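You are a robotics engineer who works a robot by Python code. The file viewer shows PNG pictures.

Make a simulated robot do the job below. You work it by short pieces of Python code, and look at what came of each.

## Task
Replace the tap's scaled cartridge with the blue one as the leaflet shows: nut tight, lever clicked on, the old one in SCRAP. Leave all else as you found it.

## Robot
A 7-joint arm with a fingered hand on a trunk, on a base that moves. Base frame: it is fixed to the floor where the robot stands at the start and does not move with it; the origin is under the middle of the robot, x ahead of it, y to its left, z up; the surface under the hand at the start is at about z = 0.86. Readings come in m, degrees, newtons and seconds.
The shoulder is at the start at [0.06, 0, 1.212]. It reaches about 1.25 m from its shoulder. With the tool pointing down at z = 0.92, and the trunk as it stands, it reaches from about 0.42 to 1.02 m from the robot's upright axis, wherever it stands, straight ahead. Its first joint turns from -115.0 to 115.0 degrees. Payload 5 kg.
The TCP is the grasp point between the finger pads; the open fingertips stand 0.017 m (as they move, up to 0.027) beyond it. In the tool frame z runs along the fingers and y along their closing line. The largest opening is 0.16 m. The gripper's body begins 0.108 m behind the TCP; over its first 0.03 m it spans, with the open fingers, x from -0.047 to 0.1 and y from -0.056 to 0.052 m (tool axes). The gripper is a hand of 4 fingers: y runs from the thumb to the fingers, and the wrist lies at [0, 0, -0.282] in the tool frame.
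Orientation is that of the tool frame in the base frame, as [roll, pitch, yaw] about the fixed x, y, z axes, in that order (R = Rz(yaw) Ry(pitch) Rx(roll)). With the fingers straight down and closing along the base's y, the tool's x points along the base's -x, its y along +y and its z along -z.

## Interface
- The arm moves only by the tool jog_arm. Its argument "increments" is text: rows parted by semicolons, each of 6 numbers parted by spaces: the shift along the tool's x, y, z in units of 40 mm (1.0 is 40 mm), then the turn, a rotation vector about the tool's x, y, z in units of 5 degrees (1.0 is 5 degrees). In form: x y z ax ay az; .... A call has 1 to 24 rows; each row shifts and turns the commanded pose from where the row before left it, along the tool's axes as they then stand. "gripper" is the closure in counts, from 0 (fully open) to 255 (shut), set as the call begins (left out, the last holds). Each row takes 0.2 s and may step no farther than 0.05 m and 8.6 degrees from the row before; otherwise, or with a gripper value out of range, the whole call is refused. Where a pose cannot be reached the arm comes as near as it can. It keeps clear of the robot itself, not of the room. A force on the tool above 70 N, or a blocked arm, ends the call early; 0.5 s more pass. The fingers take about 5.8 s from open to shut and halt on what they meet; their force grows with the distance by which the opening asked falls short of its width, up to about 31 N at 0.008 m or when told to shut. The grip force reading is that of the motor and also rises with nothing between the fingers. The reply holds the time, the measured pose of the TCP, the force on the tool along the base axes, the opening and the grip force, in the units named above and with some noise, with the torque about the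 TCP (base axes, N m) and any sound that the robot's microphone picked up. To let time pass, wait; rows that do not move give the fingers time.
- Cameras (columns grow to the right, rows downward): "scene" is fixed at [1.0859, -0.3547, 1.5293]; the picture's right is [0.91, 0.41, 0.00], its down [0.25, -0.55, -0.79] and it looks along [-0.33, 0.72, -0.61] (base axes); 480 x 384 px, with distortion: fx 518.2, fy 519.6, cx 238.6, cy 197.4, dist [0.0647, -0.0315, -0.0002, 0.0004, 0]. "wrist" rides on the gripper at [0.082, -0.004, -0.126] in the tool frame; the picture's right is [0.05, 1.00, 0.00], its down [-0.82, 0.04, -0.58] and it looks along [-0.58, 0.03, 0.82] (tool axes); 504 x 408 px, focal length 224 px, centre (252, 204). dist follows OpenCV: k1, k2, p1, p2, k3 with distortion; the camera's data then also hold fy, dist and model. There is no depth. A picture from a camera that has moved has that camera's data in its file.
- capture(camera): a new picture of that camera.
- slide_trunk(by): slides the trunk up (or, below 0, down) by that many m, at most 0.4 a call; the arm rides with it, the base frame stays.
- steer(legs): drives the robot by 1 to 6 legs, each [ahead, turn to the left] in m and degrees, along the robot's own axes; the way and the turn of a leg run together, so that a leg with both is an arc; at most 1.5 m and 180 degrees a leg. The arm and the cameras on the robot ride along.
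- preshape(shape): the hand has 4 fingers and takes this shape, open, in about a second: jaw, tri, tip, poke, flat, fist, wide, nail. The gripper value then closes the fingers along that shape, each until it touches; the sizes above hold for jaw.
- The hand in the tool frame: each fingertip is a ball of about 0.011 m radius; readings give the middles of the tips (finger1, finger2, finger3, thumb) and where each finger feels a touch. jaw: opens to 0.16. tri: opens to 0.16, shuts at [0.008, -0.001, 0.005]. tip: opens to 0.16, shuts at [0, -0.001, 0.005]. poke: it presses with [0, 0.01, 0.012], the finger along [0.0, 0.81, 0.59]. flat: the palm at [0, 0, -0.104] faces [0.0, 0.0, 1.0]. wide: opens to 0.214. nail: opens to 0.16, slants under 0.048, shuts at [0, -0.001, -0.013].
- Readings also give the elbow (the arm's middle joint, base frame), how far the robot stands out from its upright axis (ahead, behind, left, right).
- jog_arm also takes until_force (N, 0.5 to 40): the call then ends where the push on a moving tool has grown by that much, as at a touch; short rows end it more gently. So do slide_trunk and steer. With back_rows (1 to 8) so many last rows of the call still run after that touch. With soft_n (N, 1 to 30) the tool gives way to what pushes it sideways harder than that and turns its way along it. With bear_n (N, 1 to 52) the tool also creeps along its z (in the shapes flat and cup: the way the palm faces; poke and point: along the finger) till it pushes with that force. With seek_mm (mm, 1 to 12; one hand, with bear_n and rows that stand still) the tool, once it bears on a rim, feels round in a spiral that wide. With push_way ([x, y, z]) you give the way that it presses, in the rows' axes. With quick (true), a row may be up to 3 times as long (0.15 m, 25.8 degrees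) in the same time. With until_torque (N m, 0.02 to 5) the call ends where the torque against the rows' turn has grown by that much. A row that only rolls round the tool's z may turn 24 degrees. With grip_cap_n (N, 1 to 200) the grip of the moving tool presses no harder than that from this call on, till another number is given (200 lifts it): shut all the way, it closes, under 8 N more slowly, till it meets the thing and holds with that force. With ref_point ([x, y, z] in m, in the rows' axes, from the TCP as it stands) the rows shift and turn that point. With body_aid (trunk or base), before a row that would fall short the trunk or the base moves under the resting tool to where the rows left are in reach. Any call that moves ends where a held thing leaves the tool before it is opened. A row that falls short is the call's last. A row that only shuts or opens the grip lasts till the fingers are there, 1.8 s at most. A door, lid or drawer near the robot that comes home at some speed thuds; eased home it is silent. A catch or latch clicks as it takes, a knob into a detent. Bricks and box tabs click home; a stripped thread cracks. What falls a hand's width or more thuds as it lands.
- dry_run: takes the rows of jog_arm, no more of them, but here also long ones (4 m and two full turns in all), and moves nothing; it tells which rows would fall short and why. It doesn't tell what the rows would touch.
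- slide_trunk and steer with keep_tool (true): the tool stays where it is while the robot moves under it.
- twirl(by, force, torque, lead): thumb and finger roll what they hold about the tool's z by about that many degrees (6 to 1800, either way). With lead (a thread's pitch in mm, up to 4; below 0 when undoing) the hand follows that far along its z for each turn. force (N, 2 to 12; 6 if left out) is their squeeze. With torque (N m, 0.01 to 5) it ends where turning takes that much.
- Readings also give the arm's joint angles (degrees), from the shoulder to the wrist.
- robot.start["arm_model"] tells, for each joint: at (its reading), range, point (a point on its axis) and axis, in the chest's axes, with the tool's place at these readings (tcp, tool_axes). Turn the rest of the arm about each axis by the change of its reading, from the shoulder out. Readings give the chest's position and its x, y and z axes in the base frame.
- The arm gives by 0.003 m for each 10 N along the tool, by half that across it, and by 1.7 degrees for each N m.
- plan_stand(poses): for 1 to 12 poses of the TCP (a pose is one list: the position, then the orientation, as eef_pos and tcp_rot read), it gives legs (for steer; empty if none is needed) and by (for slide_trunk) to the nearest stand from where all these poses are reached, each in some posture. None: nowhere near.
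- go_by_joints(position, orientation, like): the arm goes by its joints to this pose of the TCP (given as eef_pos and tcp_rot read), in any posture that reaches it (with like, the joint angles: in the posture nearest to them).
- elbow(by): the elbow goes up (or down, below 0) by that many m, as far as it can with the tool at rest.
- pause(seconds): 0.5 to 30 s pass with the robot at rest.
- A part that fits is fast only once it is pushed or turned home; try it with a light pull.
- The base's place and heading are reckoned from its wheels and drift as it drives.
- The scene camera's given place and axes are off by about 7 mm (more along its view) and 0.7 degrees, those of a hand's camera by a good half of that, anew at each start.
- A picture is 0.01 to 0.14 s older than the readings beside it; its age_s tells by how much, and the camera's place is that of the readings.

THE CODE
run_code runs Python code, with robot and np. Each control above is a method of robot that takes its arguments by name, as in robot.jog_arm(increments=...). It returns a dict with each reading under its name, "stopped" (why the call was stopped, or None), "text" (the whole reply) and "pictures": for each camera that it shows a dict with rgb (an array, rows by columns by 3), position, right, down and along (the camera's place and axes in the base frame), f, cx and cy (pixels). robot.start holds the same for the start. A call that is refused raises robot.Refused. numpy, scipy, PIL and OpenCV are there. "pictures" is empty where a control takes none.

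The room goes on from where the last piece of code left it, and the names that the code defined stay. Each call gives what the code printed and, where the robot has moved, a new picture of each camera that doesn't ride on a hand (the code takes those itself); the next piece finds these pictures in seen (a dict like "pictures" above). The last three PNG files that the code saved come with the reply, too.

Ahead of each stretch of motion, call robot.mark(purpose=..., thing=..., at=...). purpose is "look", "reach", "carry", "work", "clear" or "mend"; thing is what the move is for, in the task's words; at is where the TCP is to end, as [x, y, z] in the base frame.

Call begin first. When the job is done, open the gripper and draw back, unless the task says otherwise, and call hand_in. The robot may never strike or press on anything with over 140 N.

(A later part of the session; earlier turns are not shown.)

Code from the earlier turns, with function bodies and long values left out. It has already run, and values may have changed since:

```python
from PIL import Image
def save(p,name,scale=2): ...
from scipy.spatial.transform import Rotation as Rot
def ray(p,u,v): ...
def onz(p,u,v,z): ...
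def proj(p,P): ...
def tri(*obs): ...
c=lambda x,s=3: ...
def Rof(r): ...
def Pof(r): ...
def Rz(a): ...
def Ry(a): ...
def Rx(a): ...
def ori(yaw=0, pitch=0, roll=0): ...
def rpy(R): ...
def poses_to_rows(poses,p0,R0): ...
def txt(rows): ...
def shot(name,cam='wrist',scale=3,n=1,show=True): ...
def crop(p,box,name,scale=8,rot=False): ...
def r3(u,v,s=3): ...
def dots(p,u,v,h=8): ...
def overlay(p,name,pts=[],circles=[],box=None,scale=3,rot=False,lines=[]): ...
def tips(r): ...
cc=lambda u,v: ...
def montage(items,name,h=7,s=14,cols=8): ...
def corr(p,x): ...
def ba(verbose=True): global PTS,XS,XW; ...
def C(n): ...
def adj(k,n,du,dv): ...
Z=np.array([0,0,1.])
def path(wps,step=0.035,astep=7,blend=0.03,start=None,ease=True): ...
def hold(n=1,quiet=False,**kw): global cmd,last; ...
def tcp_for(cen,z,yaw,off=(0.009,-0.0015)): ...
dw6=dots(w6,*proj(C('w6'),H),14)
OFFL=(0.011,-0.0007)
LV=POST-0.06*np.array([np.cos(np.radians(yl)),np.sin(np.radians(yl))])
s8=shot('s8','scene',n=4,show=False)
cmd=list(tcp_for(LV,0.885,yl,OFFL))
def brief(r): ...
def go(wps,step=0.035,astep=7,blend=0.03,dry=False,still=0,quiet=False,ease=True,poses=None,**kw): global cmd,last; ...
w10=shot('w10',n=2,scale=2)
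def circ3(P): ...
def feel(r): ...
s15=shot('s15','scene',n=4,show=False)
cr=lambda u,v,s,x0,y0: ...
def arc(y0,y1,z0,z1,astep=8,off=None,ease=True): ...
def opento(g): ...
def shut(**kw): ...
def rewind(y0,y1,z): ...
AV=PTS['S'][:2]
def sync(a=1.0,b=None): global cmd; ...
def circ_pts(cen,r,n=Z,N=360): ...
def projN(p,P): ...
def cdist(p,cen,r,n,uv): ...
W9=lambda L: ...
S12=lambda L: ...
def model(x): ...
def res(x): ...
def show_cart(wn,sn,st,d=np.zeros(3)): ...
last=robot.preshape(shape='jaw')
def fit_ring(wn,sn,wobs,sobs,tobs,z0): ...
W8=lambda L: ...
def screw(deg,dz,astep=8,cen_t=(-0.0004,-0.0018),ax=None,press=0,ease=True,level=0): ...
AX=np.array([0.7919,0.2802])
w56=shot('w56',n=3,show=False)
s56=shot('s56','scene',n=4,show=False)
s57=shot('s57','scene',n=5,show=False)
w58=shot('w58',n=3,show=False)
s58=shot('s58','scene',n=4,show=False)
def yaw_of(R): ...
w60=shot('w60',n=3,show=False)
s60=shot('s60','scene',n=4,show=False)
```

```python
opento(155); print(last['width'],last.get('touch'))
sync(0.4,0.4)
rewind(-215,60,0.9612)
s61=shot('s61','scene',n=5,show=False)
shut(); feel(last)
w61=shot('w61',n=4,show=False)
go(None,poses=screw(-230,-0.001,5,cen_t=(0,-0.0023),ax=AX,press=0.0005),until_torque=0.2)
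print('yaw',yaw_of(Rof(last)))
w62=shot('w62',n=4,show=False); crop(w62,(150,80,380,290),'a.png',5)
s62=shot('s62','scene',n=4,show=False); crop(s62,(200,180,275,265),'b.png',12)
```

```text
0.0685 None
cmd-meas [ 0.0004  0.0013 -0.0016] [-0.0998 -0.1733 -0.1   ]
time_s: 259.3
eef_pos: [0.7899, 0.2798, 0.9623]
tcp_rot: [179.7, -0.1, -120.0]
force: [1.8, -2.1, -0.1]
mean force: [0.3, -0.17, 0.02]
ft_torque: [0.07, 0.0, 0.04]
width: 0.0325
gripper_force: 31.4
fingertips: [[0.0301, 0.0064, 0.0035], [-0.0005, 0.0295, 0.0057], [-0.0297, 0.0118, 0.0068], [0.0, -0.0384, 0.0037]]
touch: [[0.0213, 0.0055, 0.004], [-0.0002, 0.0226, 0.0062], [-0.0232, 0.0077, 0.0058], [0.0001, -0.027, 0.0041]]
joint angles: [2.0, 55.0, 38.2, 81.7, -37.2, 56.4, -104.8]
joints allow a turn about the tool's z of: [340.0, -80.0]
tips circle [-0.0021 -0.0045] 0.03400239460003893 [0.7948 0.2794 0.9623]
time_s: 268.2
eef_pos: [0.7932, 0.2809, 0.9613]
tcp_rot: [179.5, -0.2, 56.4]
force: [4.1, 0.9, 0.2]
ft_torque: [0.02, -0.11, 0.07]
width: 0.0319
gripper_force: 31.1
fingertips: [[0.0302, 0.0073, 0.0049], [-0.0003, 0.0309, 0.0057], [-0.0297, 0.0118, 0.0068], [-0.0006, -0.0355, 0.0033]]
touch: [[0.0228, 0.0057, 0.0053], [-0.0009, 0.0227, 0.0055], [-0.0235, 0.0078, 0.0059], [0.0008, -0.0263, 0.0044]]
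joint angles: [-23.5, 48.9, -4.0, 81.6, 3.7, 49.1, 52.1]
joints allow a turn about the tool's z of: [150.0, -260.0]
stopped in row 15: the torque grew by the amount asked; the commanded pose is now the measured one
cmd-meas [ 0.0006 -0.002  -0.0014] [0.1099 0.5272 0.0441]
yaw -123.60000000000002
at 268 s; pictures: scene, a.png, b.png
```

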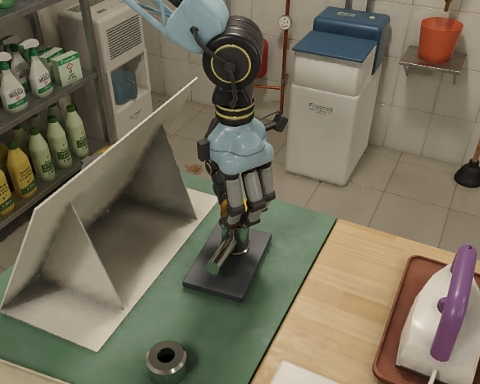

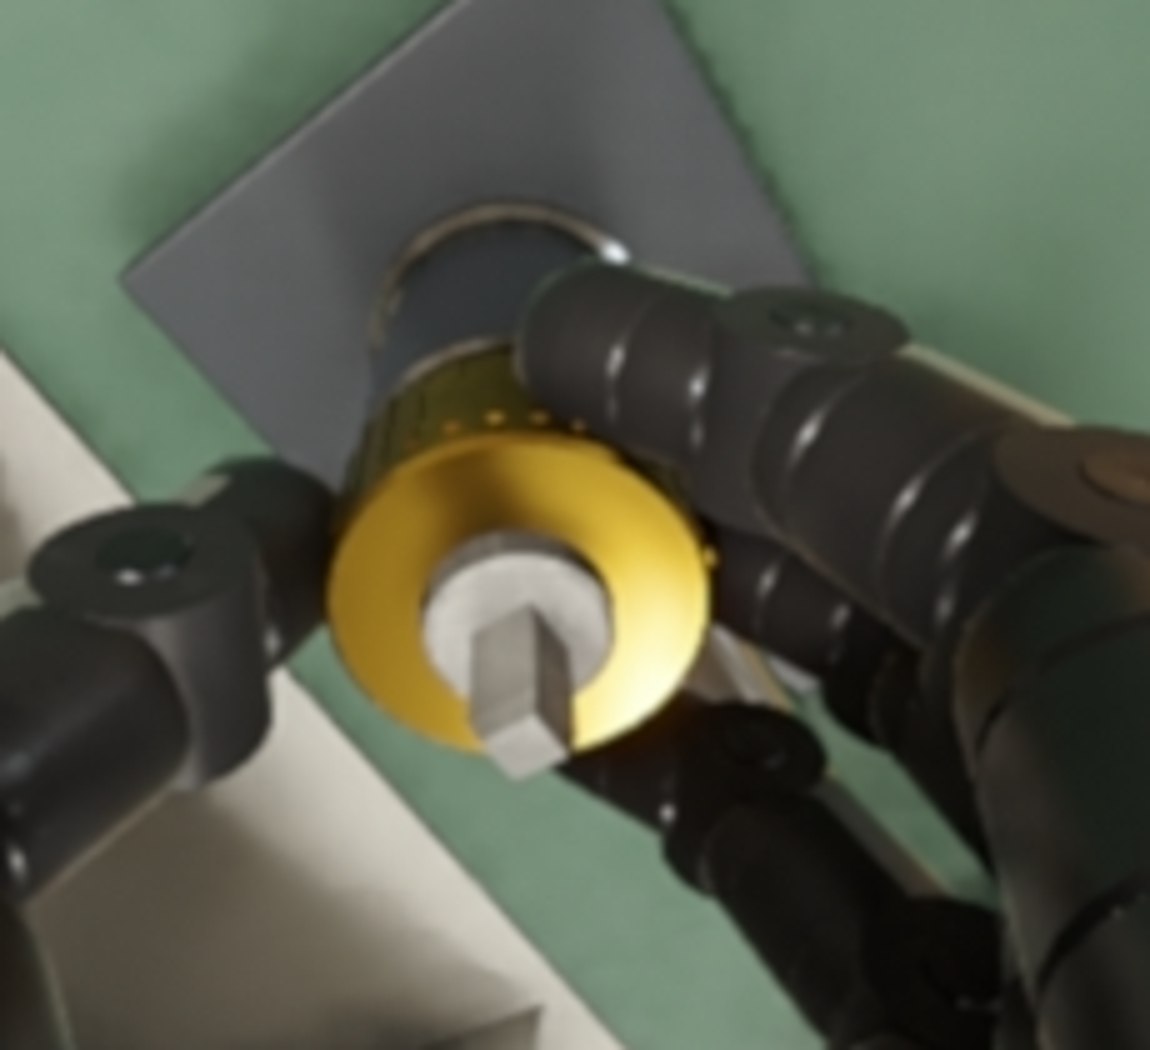

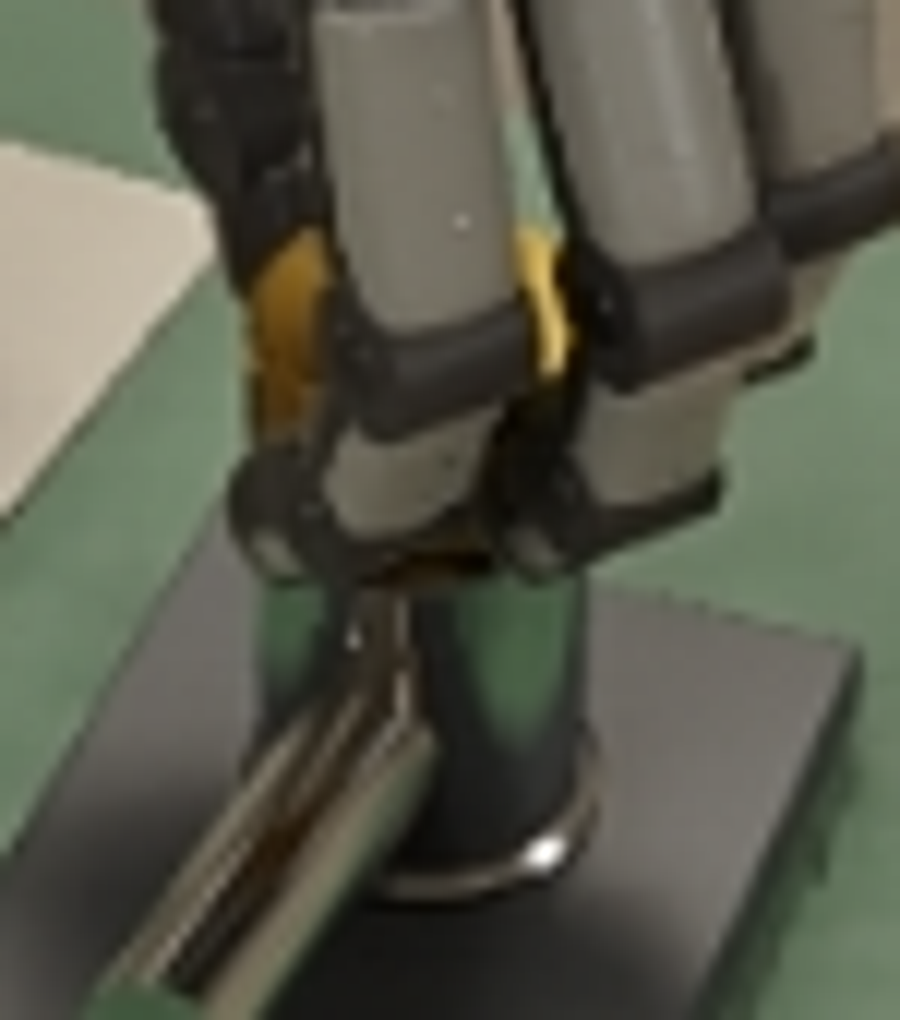

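```python
sync(1,1)
go(None,poses=screw(-5,0,1,cen_t=(0,-0.0023),ease=False),until_torque=0.7)
print('yaw',yaw_of(Rof(last)))
w63=shot('w63',n=4,show=False); crop(w63,(150,80,380,290),'a.png',5)
```

```text
time_s: 270.0
eef_pos: [0.7934, 0.2807, 0.9613]
tcp_rot: [179.3, -0.2, 51.9]
force: [3.3, 1.6, -0.2]
ft_torque: [0.06, -0.1, 0.41]
width: 0.0318
gripper_force: 31.0
fingertips: [[0.0302, 0.0073, 0.0049], [-0.0003, 0.0309, 0.0057], [-0.0297, 0.0118, 0.0068], [-0.0007, -0.036, 0.0041]]
touch: [[0.0223, 0.0052, 0.0052], [-0.001, 0.0229, 0.0055], [-0.0245, 0.0078, 0.006], [0.0002, -0.0273, 0.0046]]
joint angles: [-24.3, 49.0, -5.2, 81.6, 4.7, 49.2, 55.9]
joints allow a turn about the tool's z of: [150.0, -270.0]
cmd-meas [-0.0003  0.      0.    ] [ 0.1241  0.1568 -0.4993]
yaw -128.10000000000002
at 270 s; pictures: scene, a.png
```

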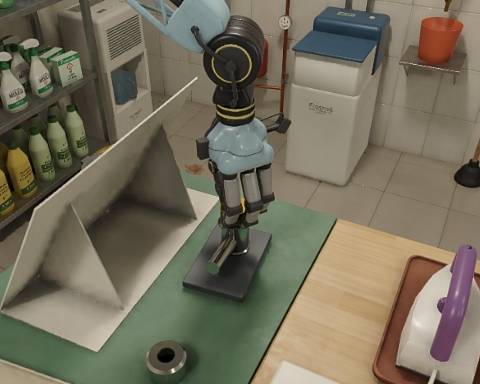

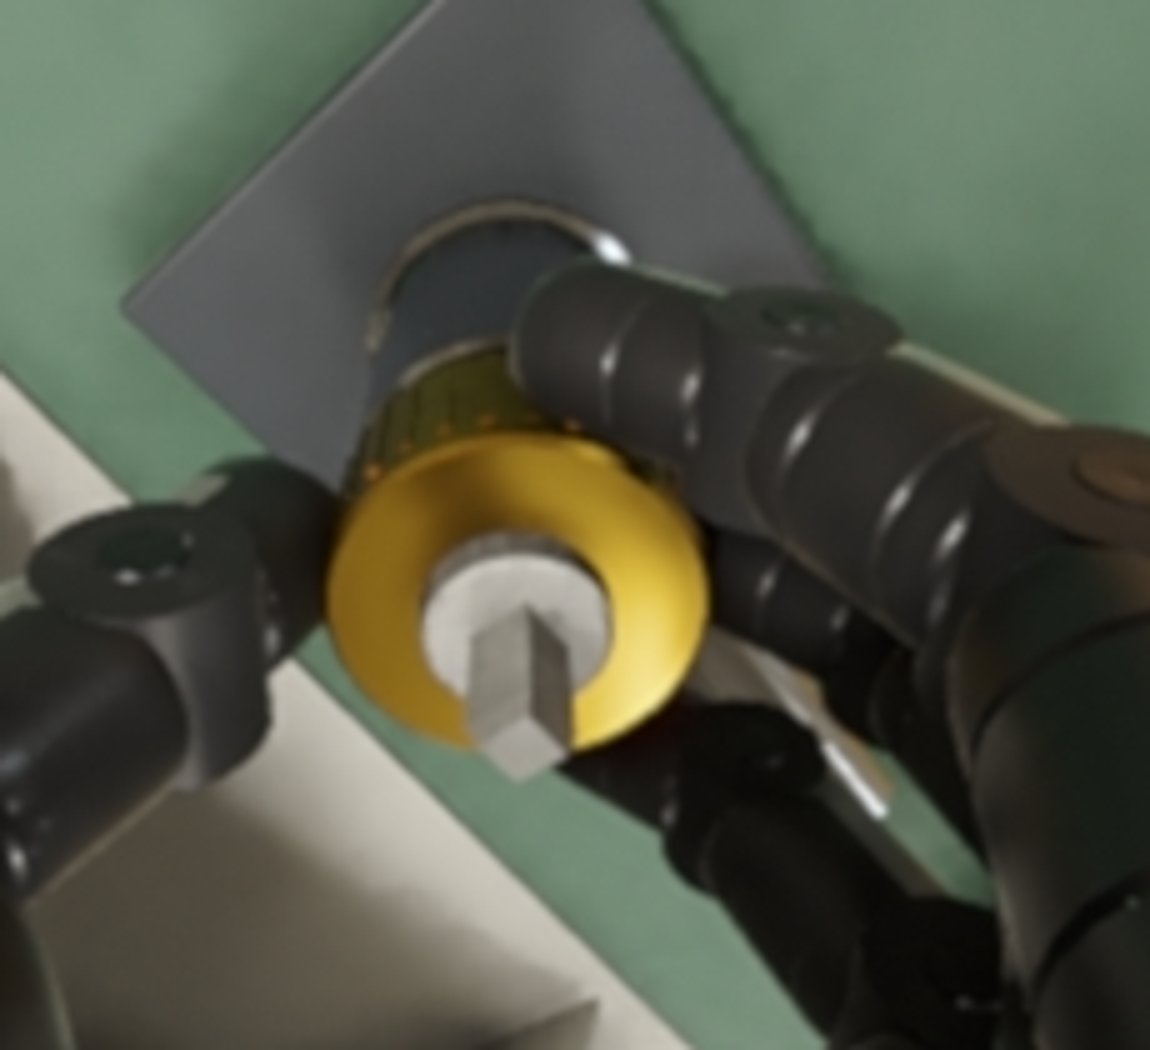

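```python
go(None,poses=screw(-6,0,1,cen_t=(0,-0.0023),ease=False),until_torque=0.5)
print('yaw',yaw_of(Rof(last)))
w64=shot('w64',n=4,show=False)
im=np.vstack([np.array(Image.fromarray(np.clip(q['rgb'].astype(float)*2.2,0,255).astype(np.uint8)).crop((205,135,305,185)).resize((1000,500),Image.BICUBIC)) for q in (w62,w63,w64)]); Image.fromarray(im).save('a.png')
```

```text
time_s: 271.5
eef_pos: [0.7934, 0.2806, 0.9613]
tcp_rot: [179.5, -0.1, 46.3]
force: [1.9, 1.5, 0.4]
ft_torque: [0.02, -0.06, 0.55]
width: 0.0318
gripper_force: 31.1
fingertips: [[0.0299, 0.0053, 0.0045], [-0.0003, 0.0309, 0.0057], [-0.0297, 0.0118, 0.0068], [-0.0007, -0.036, 0.0041]]
touch: [[0.0231, 0.0053, 0.0053], [-0.0015, 0.0239, 0.0051], [-0.0244, 0.0085, 0.0062], [0.0012, -0.0268, 0.0035]]
joint angles: [-25.1, 49.1, -6.6, 81.4, 6.0, 49.4, 60.7]
joints allow a turn about the tool's z of: [140.0, -270.0]
cmd-meas [-0.0005 -0.      0.    ] [ 0.0718 -0.0697 -0.9   ]
yaw -133.70000000000002
at 271 s; pictures: scene, a.png
```

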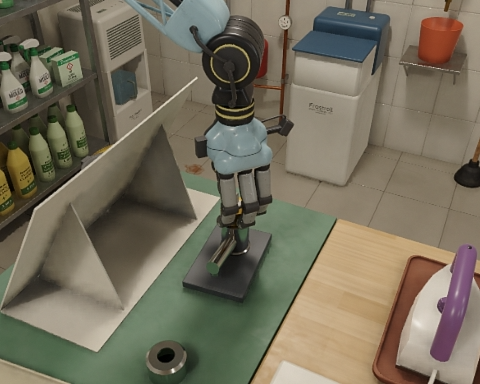

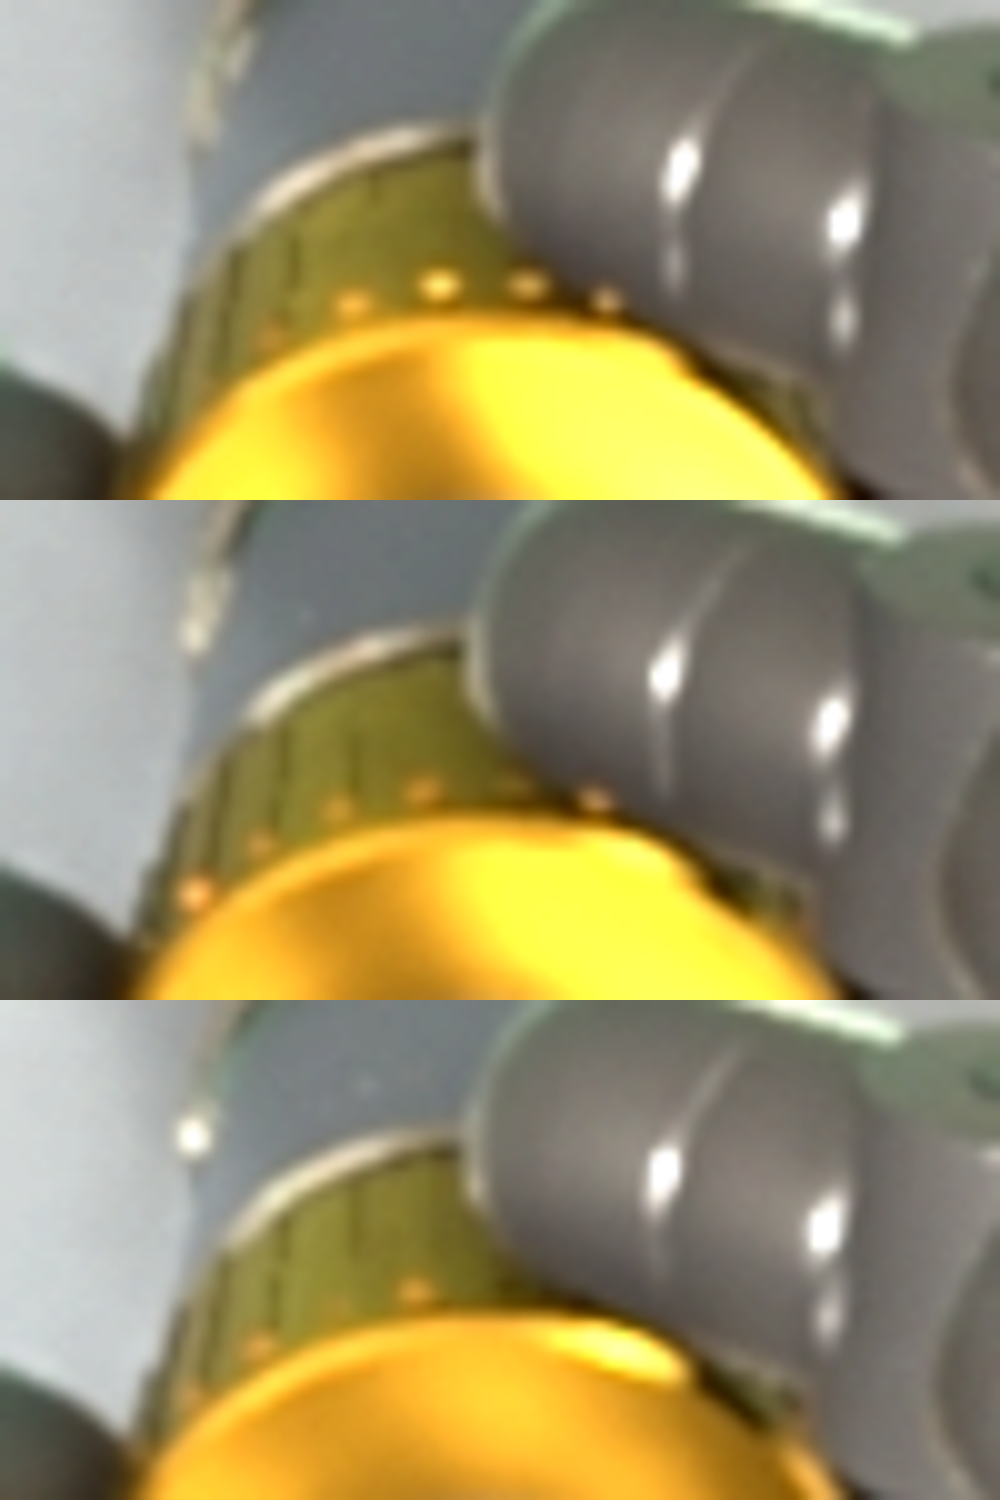

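```python
go(None,poses=screw(-10,0,1,cen_t=(0,-0.0023),ease=False),until_torque=0.35)
print('yaw',yaw_of(Rof(last)))
w65=shot('w65',n=4,show=False)
im=np.vstack([np.array(Image.fromarray(np.clip(q['rgb'].astype(float)*2.2,0,255).astype(np.uint8)).crop((205,135,305,185)).resize((1000,500),Image.BICUBIC)) for q in (w64,w65)]); Image.fromarray(im).save('a.png')
```

```text
time_s: 274.1
eef_pos: [0.7937, 0.2804, 0.9614]
tcp_rot: [179.6, -0.3, 36.5]
force: [3.5, 0.9, -0.6]
ft_torque: [-0.05, 0.02, 0.66]
width: 0.0318
gripper_force: 30.8
fingertips: [[0.0297, 0.005, 0.0049], [-0.0003, 0.0309, 0.0057], [-0.0299, 0.0135, 0.0056], [0.0, -0.0365, 0.003]]
touch: [[0.023, 0.0049, 0.0042], [0.0005, 0.0227, 0.0049], [-0.0249, 0.0091, 0.0063], [-0.0011, -0.0271, 0.0039]]
joint angles: [-26.5, 49.2, -8.9, 81.5, 8.3, 49.5, 68.8]
joints allow a turn about the tool's z of: [130.0, -280.0]
cmd-meas [-0.0011 -0.0001 -0.0001] [-0.1397  0.0222 -1.1004]
yaw -143.5
at 274 s; pictures: scene, a.png
```

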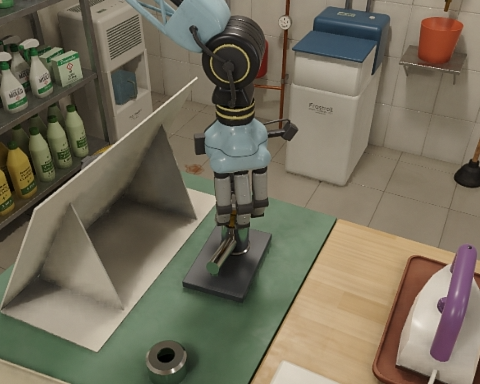

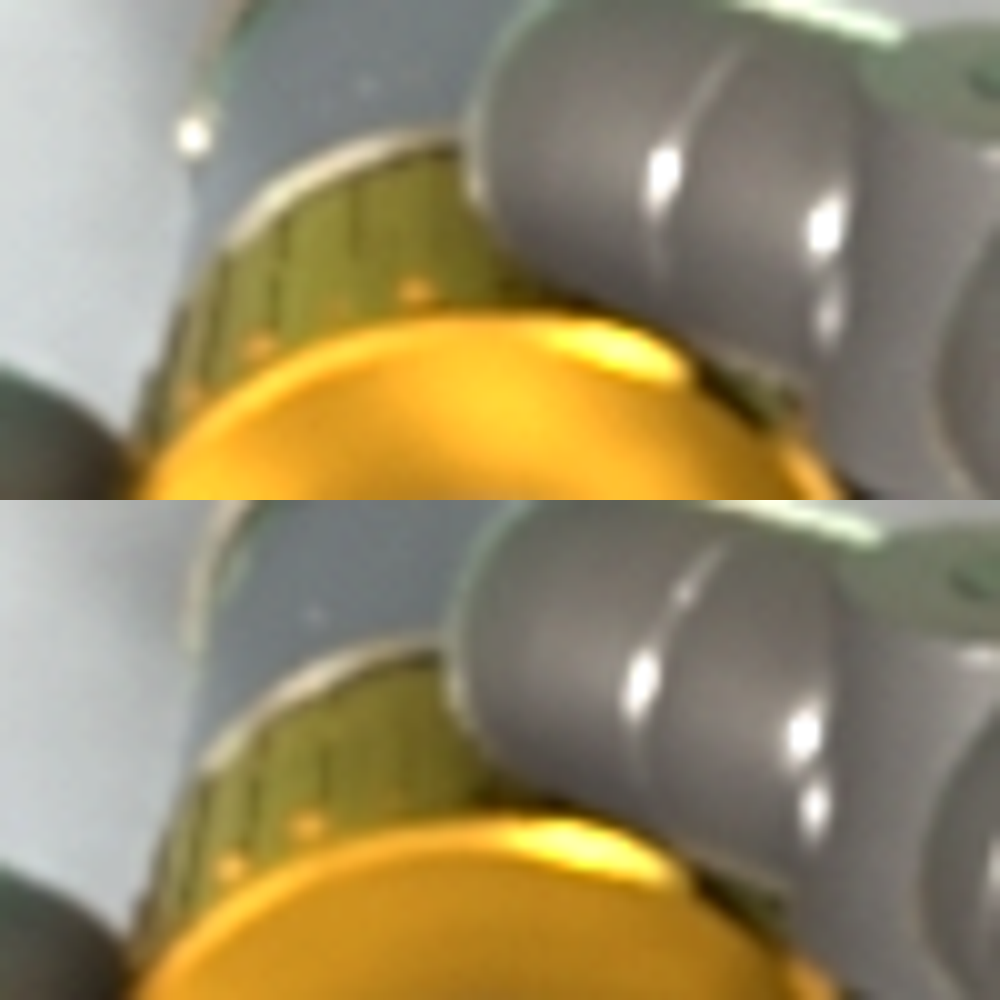

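```python
robot.mark(purpose='clear',thing='nut',at=list(cmd[0]+0.07*Z))
opento(150); brief(last); sync(0.5,0.7)
cp=onz(C('w49'),*cr(326,969,7,170,60),0.8935); print(cp)
robot.mark(purpose='reach',thing='chrome cap',at=list(tcp_for(cp,0.884,-85,(0,-0.0015))[0]))
go([(cmd[0]+0.07*Z,cmd[1]),([0.80,0.2,1.04],ori(-122)),tcp_for(cp,0.98,-88,(0,-0.0015)),tcp_for(cp,0.94,-85,(0,-0.0015))],blend=0.015,step=0.03,gripper=135); st66=last
w66=shot('w66',n=4,show=False); crop(w66,(190,90,320,220),'a.png',8)
s66=shot('s66','scene',n=5,show=False)
im=np.hstack([np.array(Image.fromarray(q['rgb']).crop((212,185,260,235)).resize((672,700),Image.BICUBIC)) for q in (s15,s66)]); Image.fromarray(im).save('b.png')
```

```text
time_s: 275.8
eef_pos: [0.793, 0.2804, 0.9616]
tcp_rot: [179.6, -0.3, 35.5]
force: [-0.3, 0.9, -0.8]
mean force: [1.57, 0.59, -0.73]
ft_torque: [-0.01, 0.0, 0.0]
width: 0.0722
gripper_force: 0.0
fingertips: [[0.0303, 0.0425, 0.0057], [-0.0003, 0.0459, 0.0058], [-0.0308, 0.0435, 0.0059], [0.0, -0.0511, 0.0038]]
joint angles: [-26.6, 49.2, -9.1, 81.5, 8.7, 49.6, 69.7]
joints allow a turn about the tool's z of: [130.0, -280.0]
[0.8052 0.0102 0.8935]
time_s: 279.6
eef_pos: [0.8068, 0.0108, 0.9414]
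tcp_rot: [-179.5, -0.2, 94.8]
force: [0.6, -0.1, 0.1]
ft_torque: [-0.01, -0.05, 0.0]
width: 0.0751
gripper_force: 0.1
fingertips: [[0.03, 0.0481, 0.0056], [0.0008, 0.0479, 0.0062], [-0.0304, 0.0479, 0.0049], [-0.0001, -0.0502, 0.0038]]
joint angles: [1.9, 47.3, 3.9, 88.4, -3.7, 45.0, -1.3]
joints allow a turn about the tool's z of: [210.0, -210.0]
cmd-meas [-0.0001 -0.0005 -0.0014] [-0.1566 -0.5153  0.1991]
at 280 s; pictures: scene, a.png, b.png
```

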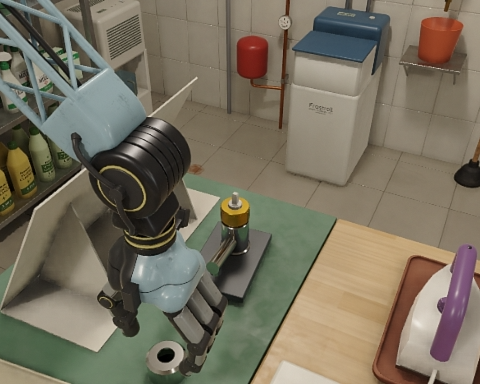

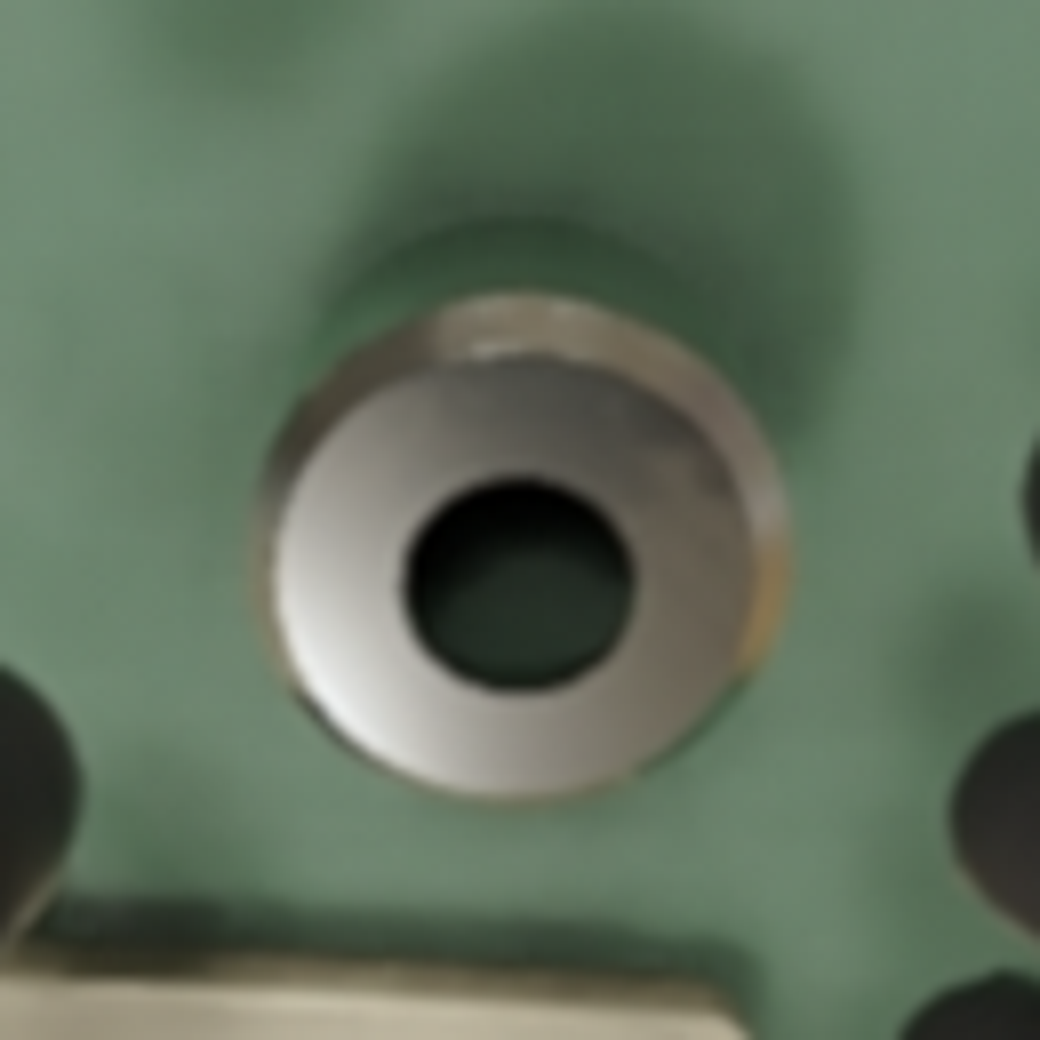

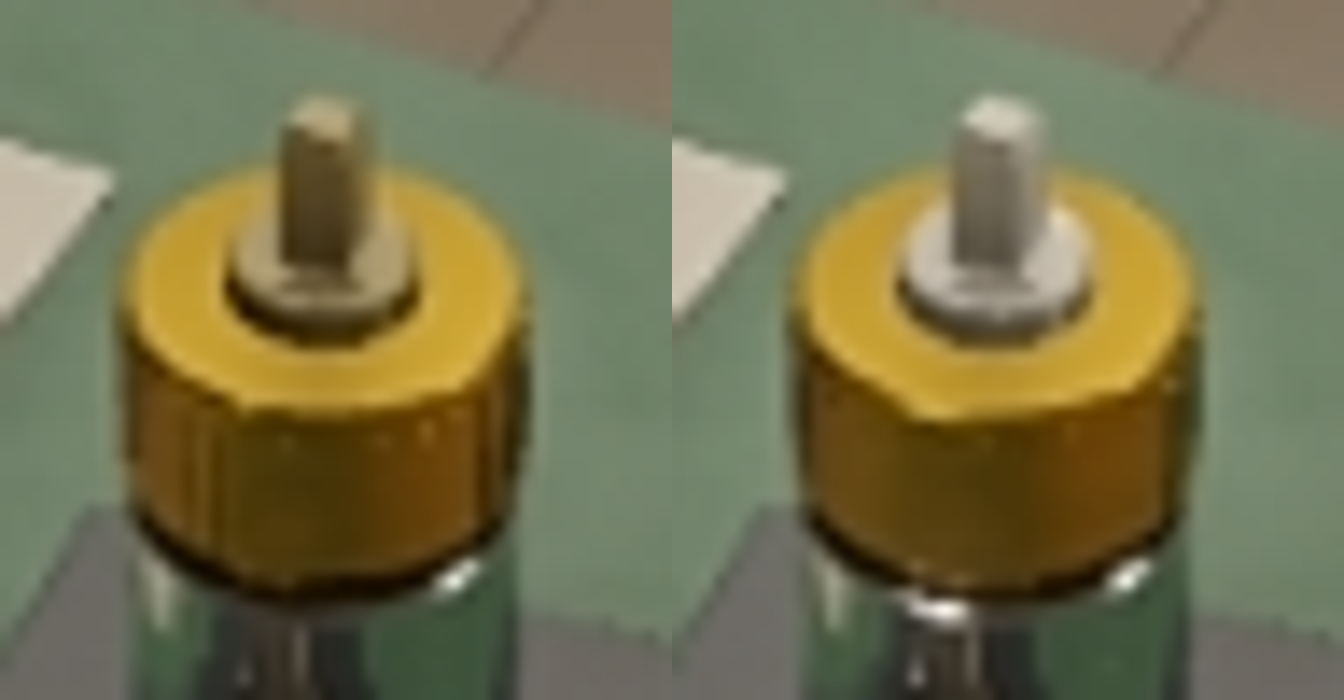

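```python
cp2=onz(C('w66'),*cr(520,588,8,190,90),0.8935); print(cp2)
sync(0.4,0.8)
cpm=(cp+cp2)/2
go([tcp_for(cpm,0.8835,-85,(0,-0.0015))],step=0.016,gripper=142,quiet=True)
shut(grip_cap_n=12); feel(last); st67=last
robot.mark(purpose='carry',thing='chrome cap',at=list(tcp_for(AX,0.965,-60,(0,-0.0015))[0]))
AX=np.array([0.7919,0.2798])
go([(cmd[0]+0.09*Z,cmd[1]),([0.80,0.15,1.04],ori(-70)),tcp_for(AX+[0,-0.01],1.05,-61,(0,-0.0015)),tcp_for(AX,1.025,-60,(0,-0.0015)),tcp_for(AX,1.003,-60,(0,-0.0015))],blend=0.015,step=0.028); st68=last
w68=shot('w68',n=4,show=False); crop(w68,(190,100,320,240),'a.png',8)
s68=shot('s68','scene',n=5,show=False); crop(s68,(200,160,275,245),'b.png',12)
```

```text
[0.805  0.0098 0.8935]
cmd-meas [-0.002  -0.0005  0.0006] [0.0996 0.0085 0.2   ]
time_s: 284.4
eef_pos: [0.8086, 0.0105, 0.8833]
tcp_rot: [179.9, 0.1, 94.8]
force: [1.0, -0.3, -0.2]
mean force: [-0.04, 0.04, 0.17]
ft_torque: [0.03, -0.03, 0.0]
width: 0.0408
gripper_force: 12.1
fingertips: [[0.03, 0.0237, 0.0062], [0.0006, 0.0347, 0.0061], [-0.0309, 0.0112, 0.0066], [0.0001, -0.0402, 0.0041]]
touch: [[0.0246, 0.0178, 0.0065], [-0.0007, 0.026, 0.0067], [-0.0226, 0.0078, 0.0067], [-0.0004, -0.0317, 0.0041]]
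joint angles: [1.4, 51.6, 3.3, 88.4, -4.1, 40.0, -1.0]
joints allow a turn about the tool's z of: [220.0, -210.0]
tips circle [ 0.0033 -0.0028] 0.03756988496945865 [0.8056 0.0136 0.8833]
time_s: 288.4
eef_pos: [0.7933, 0.2791, 1.0022]
tcp_rot: [179.8, 0.1, 119.9]
force: [0.0, 0.1, 0.0]
ft_torque: [-0.01, 0.02, -0.01]
width: 0.0402
gripper_force: 11.9
fingertips: [[0.03, 0.0235, 0.0059], [0.0006, 0.0347, 0.0061], [-0.0309, 0.0112, 0.0066], [0.0001, -0.0402, 0.0041]]
touch: [[0.0235, 0.0176, 0.0066], [0.0007, 0.0256, 0.0061], [-0.0226, 0.0079, 0.0068], [0.0004, -0.031, 0.0043]]
joint angles: [-14.7, 46.7, 9.8, 80.8, -8.9, 53.2, -3.1]
joints allow a turn about the tool's z of: [210.0, -200.0]
cmd-meas [-0.0001  0.0014  0.0008] [-0.0132  0.2232  0.0998]
at 288 s; pictures: scene, a.png, b.png
```

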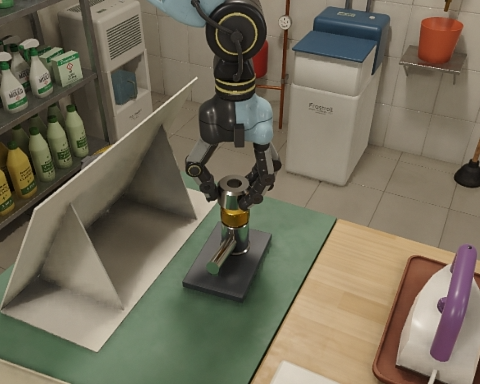

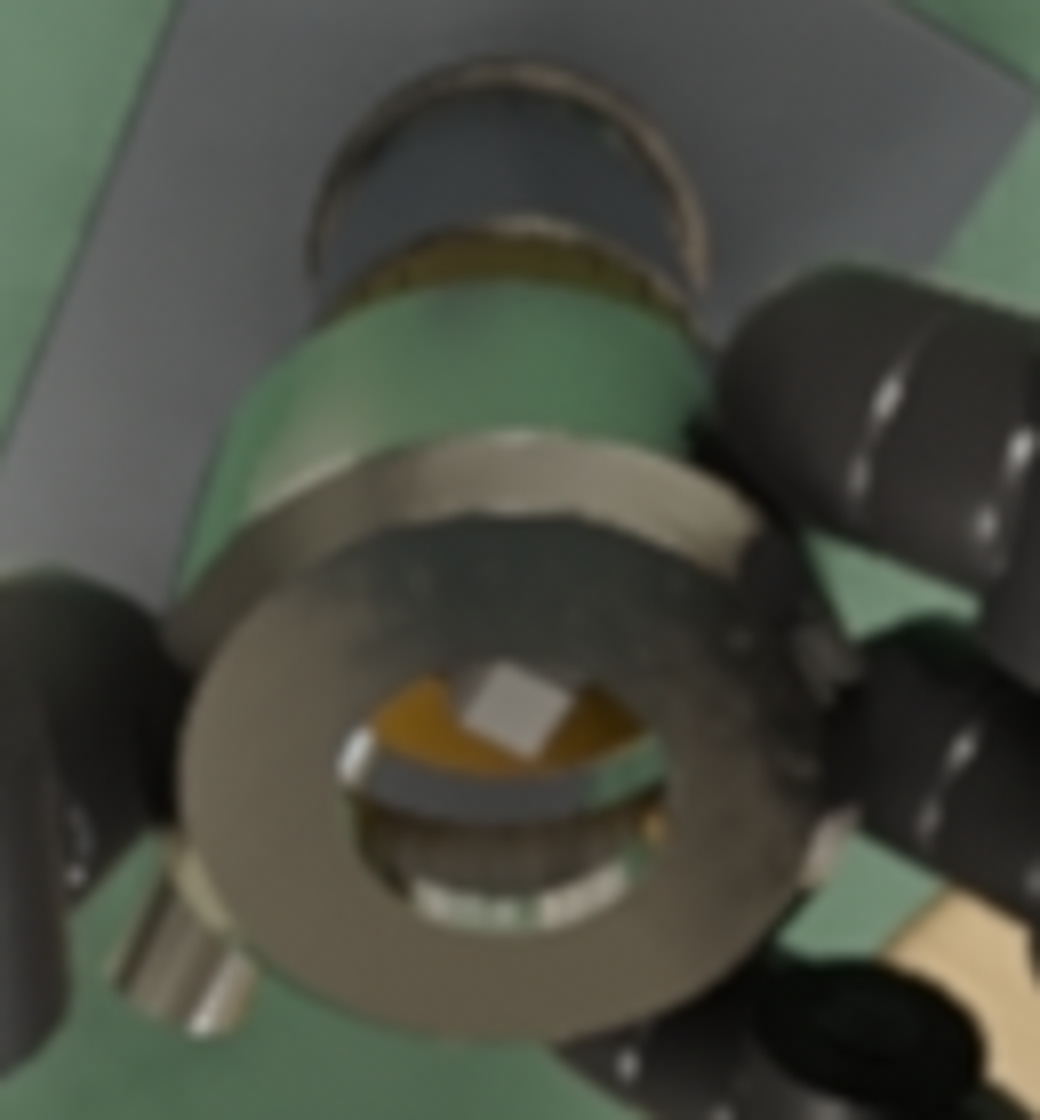

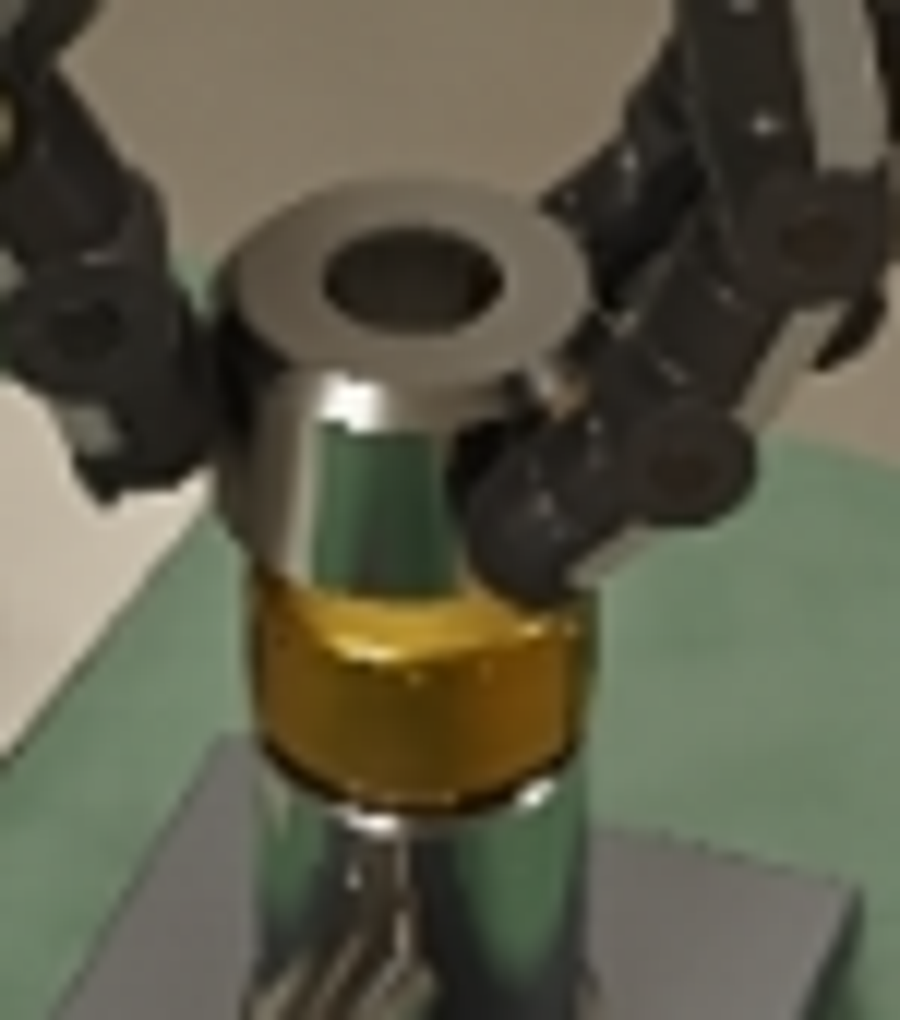

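```python
xc=fit_ring('w68','s68',[(0,0.0254,W8([(178,790),(822,770),(510,512),(500,1045)])),(0,0.0128,W8([(338,795),(667,795),(500,932),(505,660)])),(-0.004,0.0292,W8([(520,430),(300,490),(720,478)])),(-0.0345,0.0292,W8([(500,278),(300,342),(680,322)]))],
 [(0,0.0254,S12([(236,282),(592,282),(412,392)])),(0,0.0128,S12([(323,283),(506,283),(414,227),(414,337)])),(-0.0345,0.0292,S12([(400,603),(280,575)]))],
 [(0.938,0.025,W8([(520,215)])),(0.9952,0,W8([(517,710)])),(0.9685,0.025,W8([(510,780)]))],1.014)
nn=Rot.from_rotvec([xc[3],xc[4],0]).as_matrix()[:,2]; print('bottom',(xc[:3]-0.0345*nn)[:2]-AV)
```

```text
top-axis [-0.0022  0.0019] z 1.0145416582541824 tilt [0.9452 1.3499] cam [ 0.0004 -0.0001 -0.0011] 
 [ 0.2 -0.  -0.4  0.4  0.6 -0.2 -1.4 -0.7  0.3  0.3 -0.3  0.2  0.3  0.1 -0.8  1.   0.1  0.1  0.7 -0.6 -0.1 -0.3 -0.2  0.3 -0.1 -0.1 -0.1  0.2  0.9
 -0.5 -0.5  0.4]
bottom [-0.003   0.0025]
at 288 s; pictures: none, as the robot has not moved
```

```python
dR=Rot.from_rotvec([-0.8,-1.3,0],degrees=True).as_matrix()
cc0=cmd[0]+cmd[1]@[0.0033,-0.0028,-0.012]
tgt=(cc0+dR@(cmd[0]-cc0)+[0.0021,-0.0025,-0.005],dR@cmd[1])
go([tgt,(tgt[0]-0.040*Z,tgt[1])],step=0.0024,astep=0.5,blend=0.001,until_force=4); st69=last
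w69=shot('w69',n=4,show=False); crop(w69,(190,100,320,240),'a.png',8)
s69=shot('s69','scene',n=5,show=False); crop(s69,(200,180,275,265),'b.png',12)
```

```text
time_s: 293.2
eef_pos: [0.7964, 0.2793, 0.9626]
tcp_rot: [179.4, 1.5, 120.0]
force: [0.2, 0.2, 0.9]
ft_torque: [0.02, 0.0, 0.01]
width: 0.0403
gripper_force: 12.0
fingertips: [[0.03, 0.0235, 0.0059], [0.0006, 0.0347, 0.0061], [-0.0303, 0.0108, 0.0074], [-0.0002, -0.0406, 0.0042]]
touch: [[0.0245, 0.0172, 0.0056], [0.0004, 0.0261, 0.0058], [-0.0224, 0.0085, 0.0065], [0.0004, -0.0309, 0.0037]]
joint angles: [-15.8, 49.0, 8.5, 81.8, -10.3, 49.0, -1.8]
joints allow a turn about the tool's z of: [220.0, -200.0]
stopped in row 21: the force on the tool changed by as much as was asked; the commanded pose now lies on the row's line, as far along as the tool got
cmd-meas [-0.0008 -0.0014  0.    ] [ 0.1991 -0.0305 -0.0054]
at 293 s; pictures: scene, a.png, b.png
```

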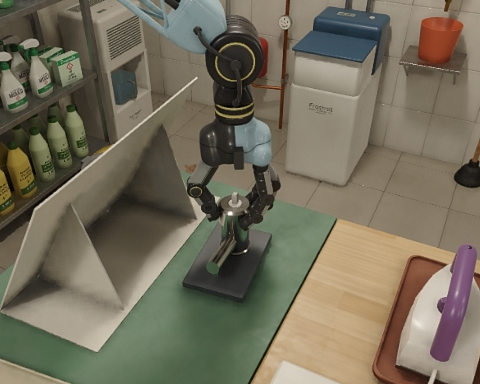

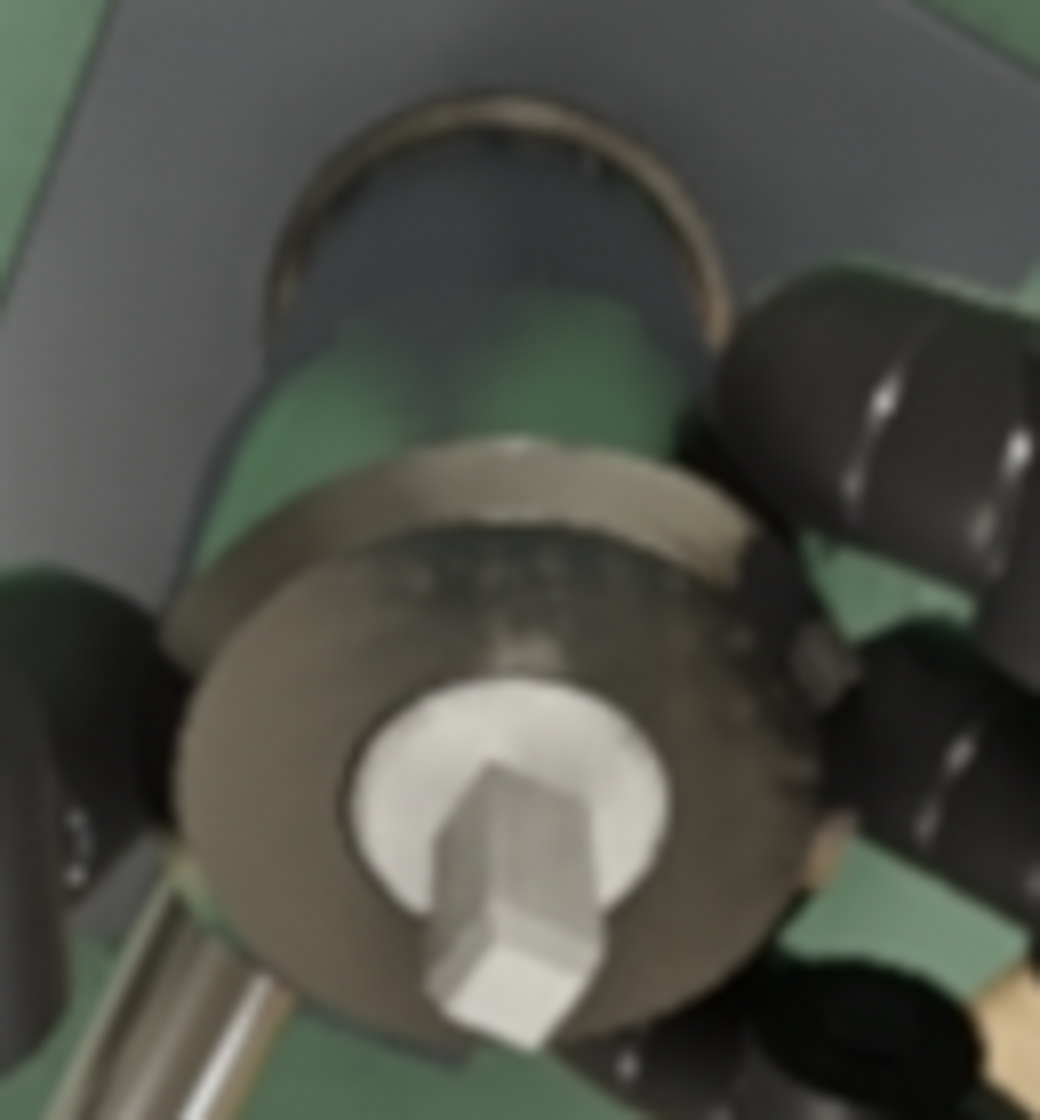

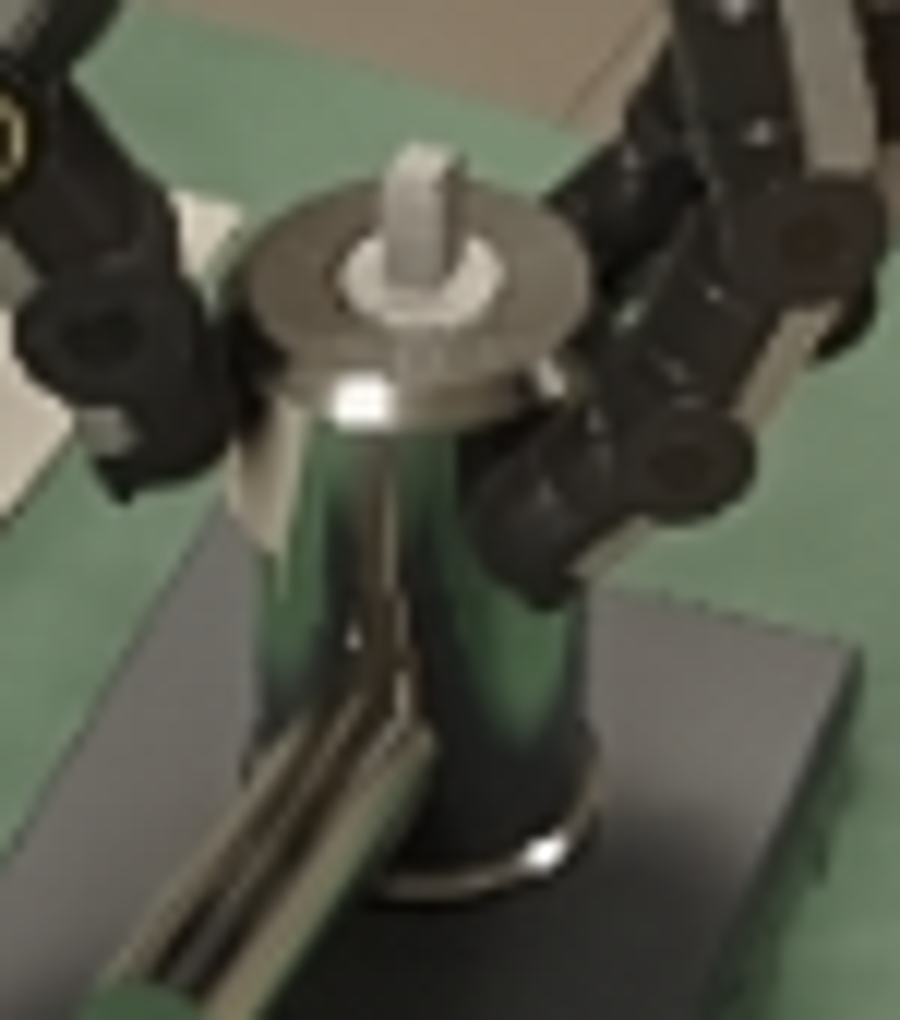

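```python
robot.mark(purpose='clear',thing='chrome cap',at=list(cmd[0]+0.07*Z))
opento(138); print(last['width'],last.get('touch')); sync(0.4,0.6)
robot.mark(purpose='reach',thing='lever',at=list(tcp_for(LV,0.885,0,OFFL)[0]))
go([(cmd[0]+0.075*Z,cmd[1]),([0.805,0.1,1.05],ori(-38)),([0.79,-0.09,1.02],ori(-5)),tcp_for(LV,0.99,0,OFFL)],blend=0.015,step=0.033,quiet=True)
last=robot.preshape(shape='tri'); sync(0.5,0.7); print(Pof(last),last['tcp_rot'])
w70=shot('w70',n=4,show=False); s70=shot('s70','scene',n=6,show=False)
d10=np.mean(dots(w10,256,188,14),0); L10=onz(C('w10'),*d10,0.8895)
d70=np.mean(dots(w70,*proj(C('w70'),L10),10),0); L70=onz(C('w70'),*d70,0.8895); print(L10,L70)
im=np.hstack([np.array(Image.fromarray(q['rgb']).crop((212,185,260,235)).resize((672,700),Image.BICUBIC)) for q in (s8,s70)]); Image.fromarray(im).save('b.png')
Lm=(L10+L70)/2
go([tcp_for(Lm,0.8855,0,(0.010,-0.0007))],step=0.006,gripper=170); st71=last
w71=shot('w71',n=4,show=False); crop(w71,(150,80,380,290),'a.png',5); print(dots(w71,256,184,14),dw6)
```

```text
0.0784 None
cmd-meas [-0.0007  0.0008  0.001 ] [-0.0998  0.1002  0.1999]
[ 0.7569 -0.1199  0.9893] [179.9, 0.1, 179.8]
[ 0.7471 -0.1206  0.8895] [ 0.7467 -0.1199  0.8895]
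time_s: 304.2
eef_pos: [0.7565, -0.1187, 0.8842]
tcp_rot: [179.9, 0.1, 179.8]
force: [0.5, -0.2, 0.3]
ft_torque: [0.04, -0.02, -0.03]
width: 0.0532
gripper_force: 0.1
fingertips: [[0.0306, 0.0373, 0.0057], [-0.0001, 0.0369, 0.006], [-0.0306, 0.123, -0.0144], [0.0007, -0.0395, 0.0044]]
joint angles: [23.1, 49.8, 18.7, 96.0, -23.4, 37.8, -81.9]
joints allow a turn about the tool's z of: [320.0, -120.0]
cmd-meas [ 0.0004 -0.0009  0.0013] [-0.0998  0.1002  0.1999]
[array([251.5404, 186.1427]), array([261.7473, 186.5648])] [array([251.2276, 184.0551]), array([261.4272, 184.4752])]
at 304 s; pictures: scene, b.png, a.png
```

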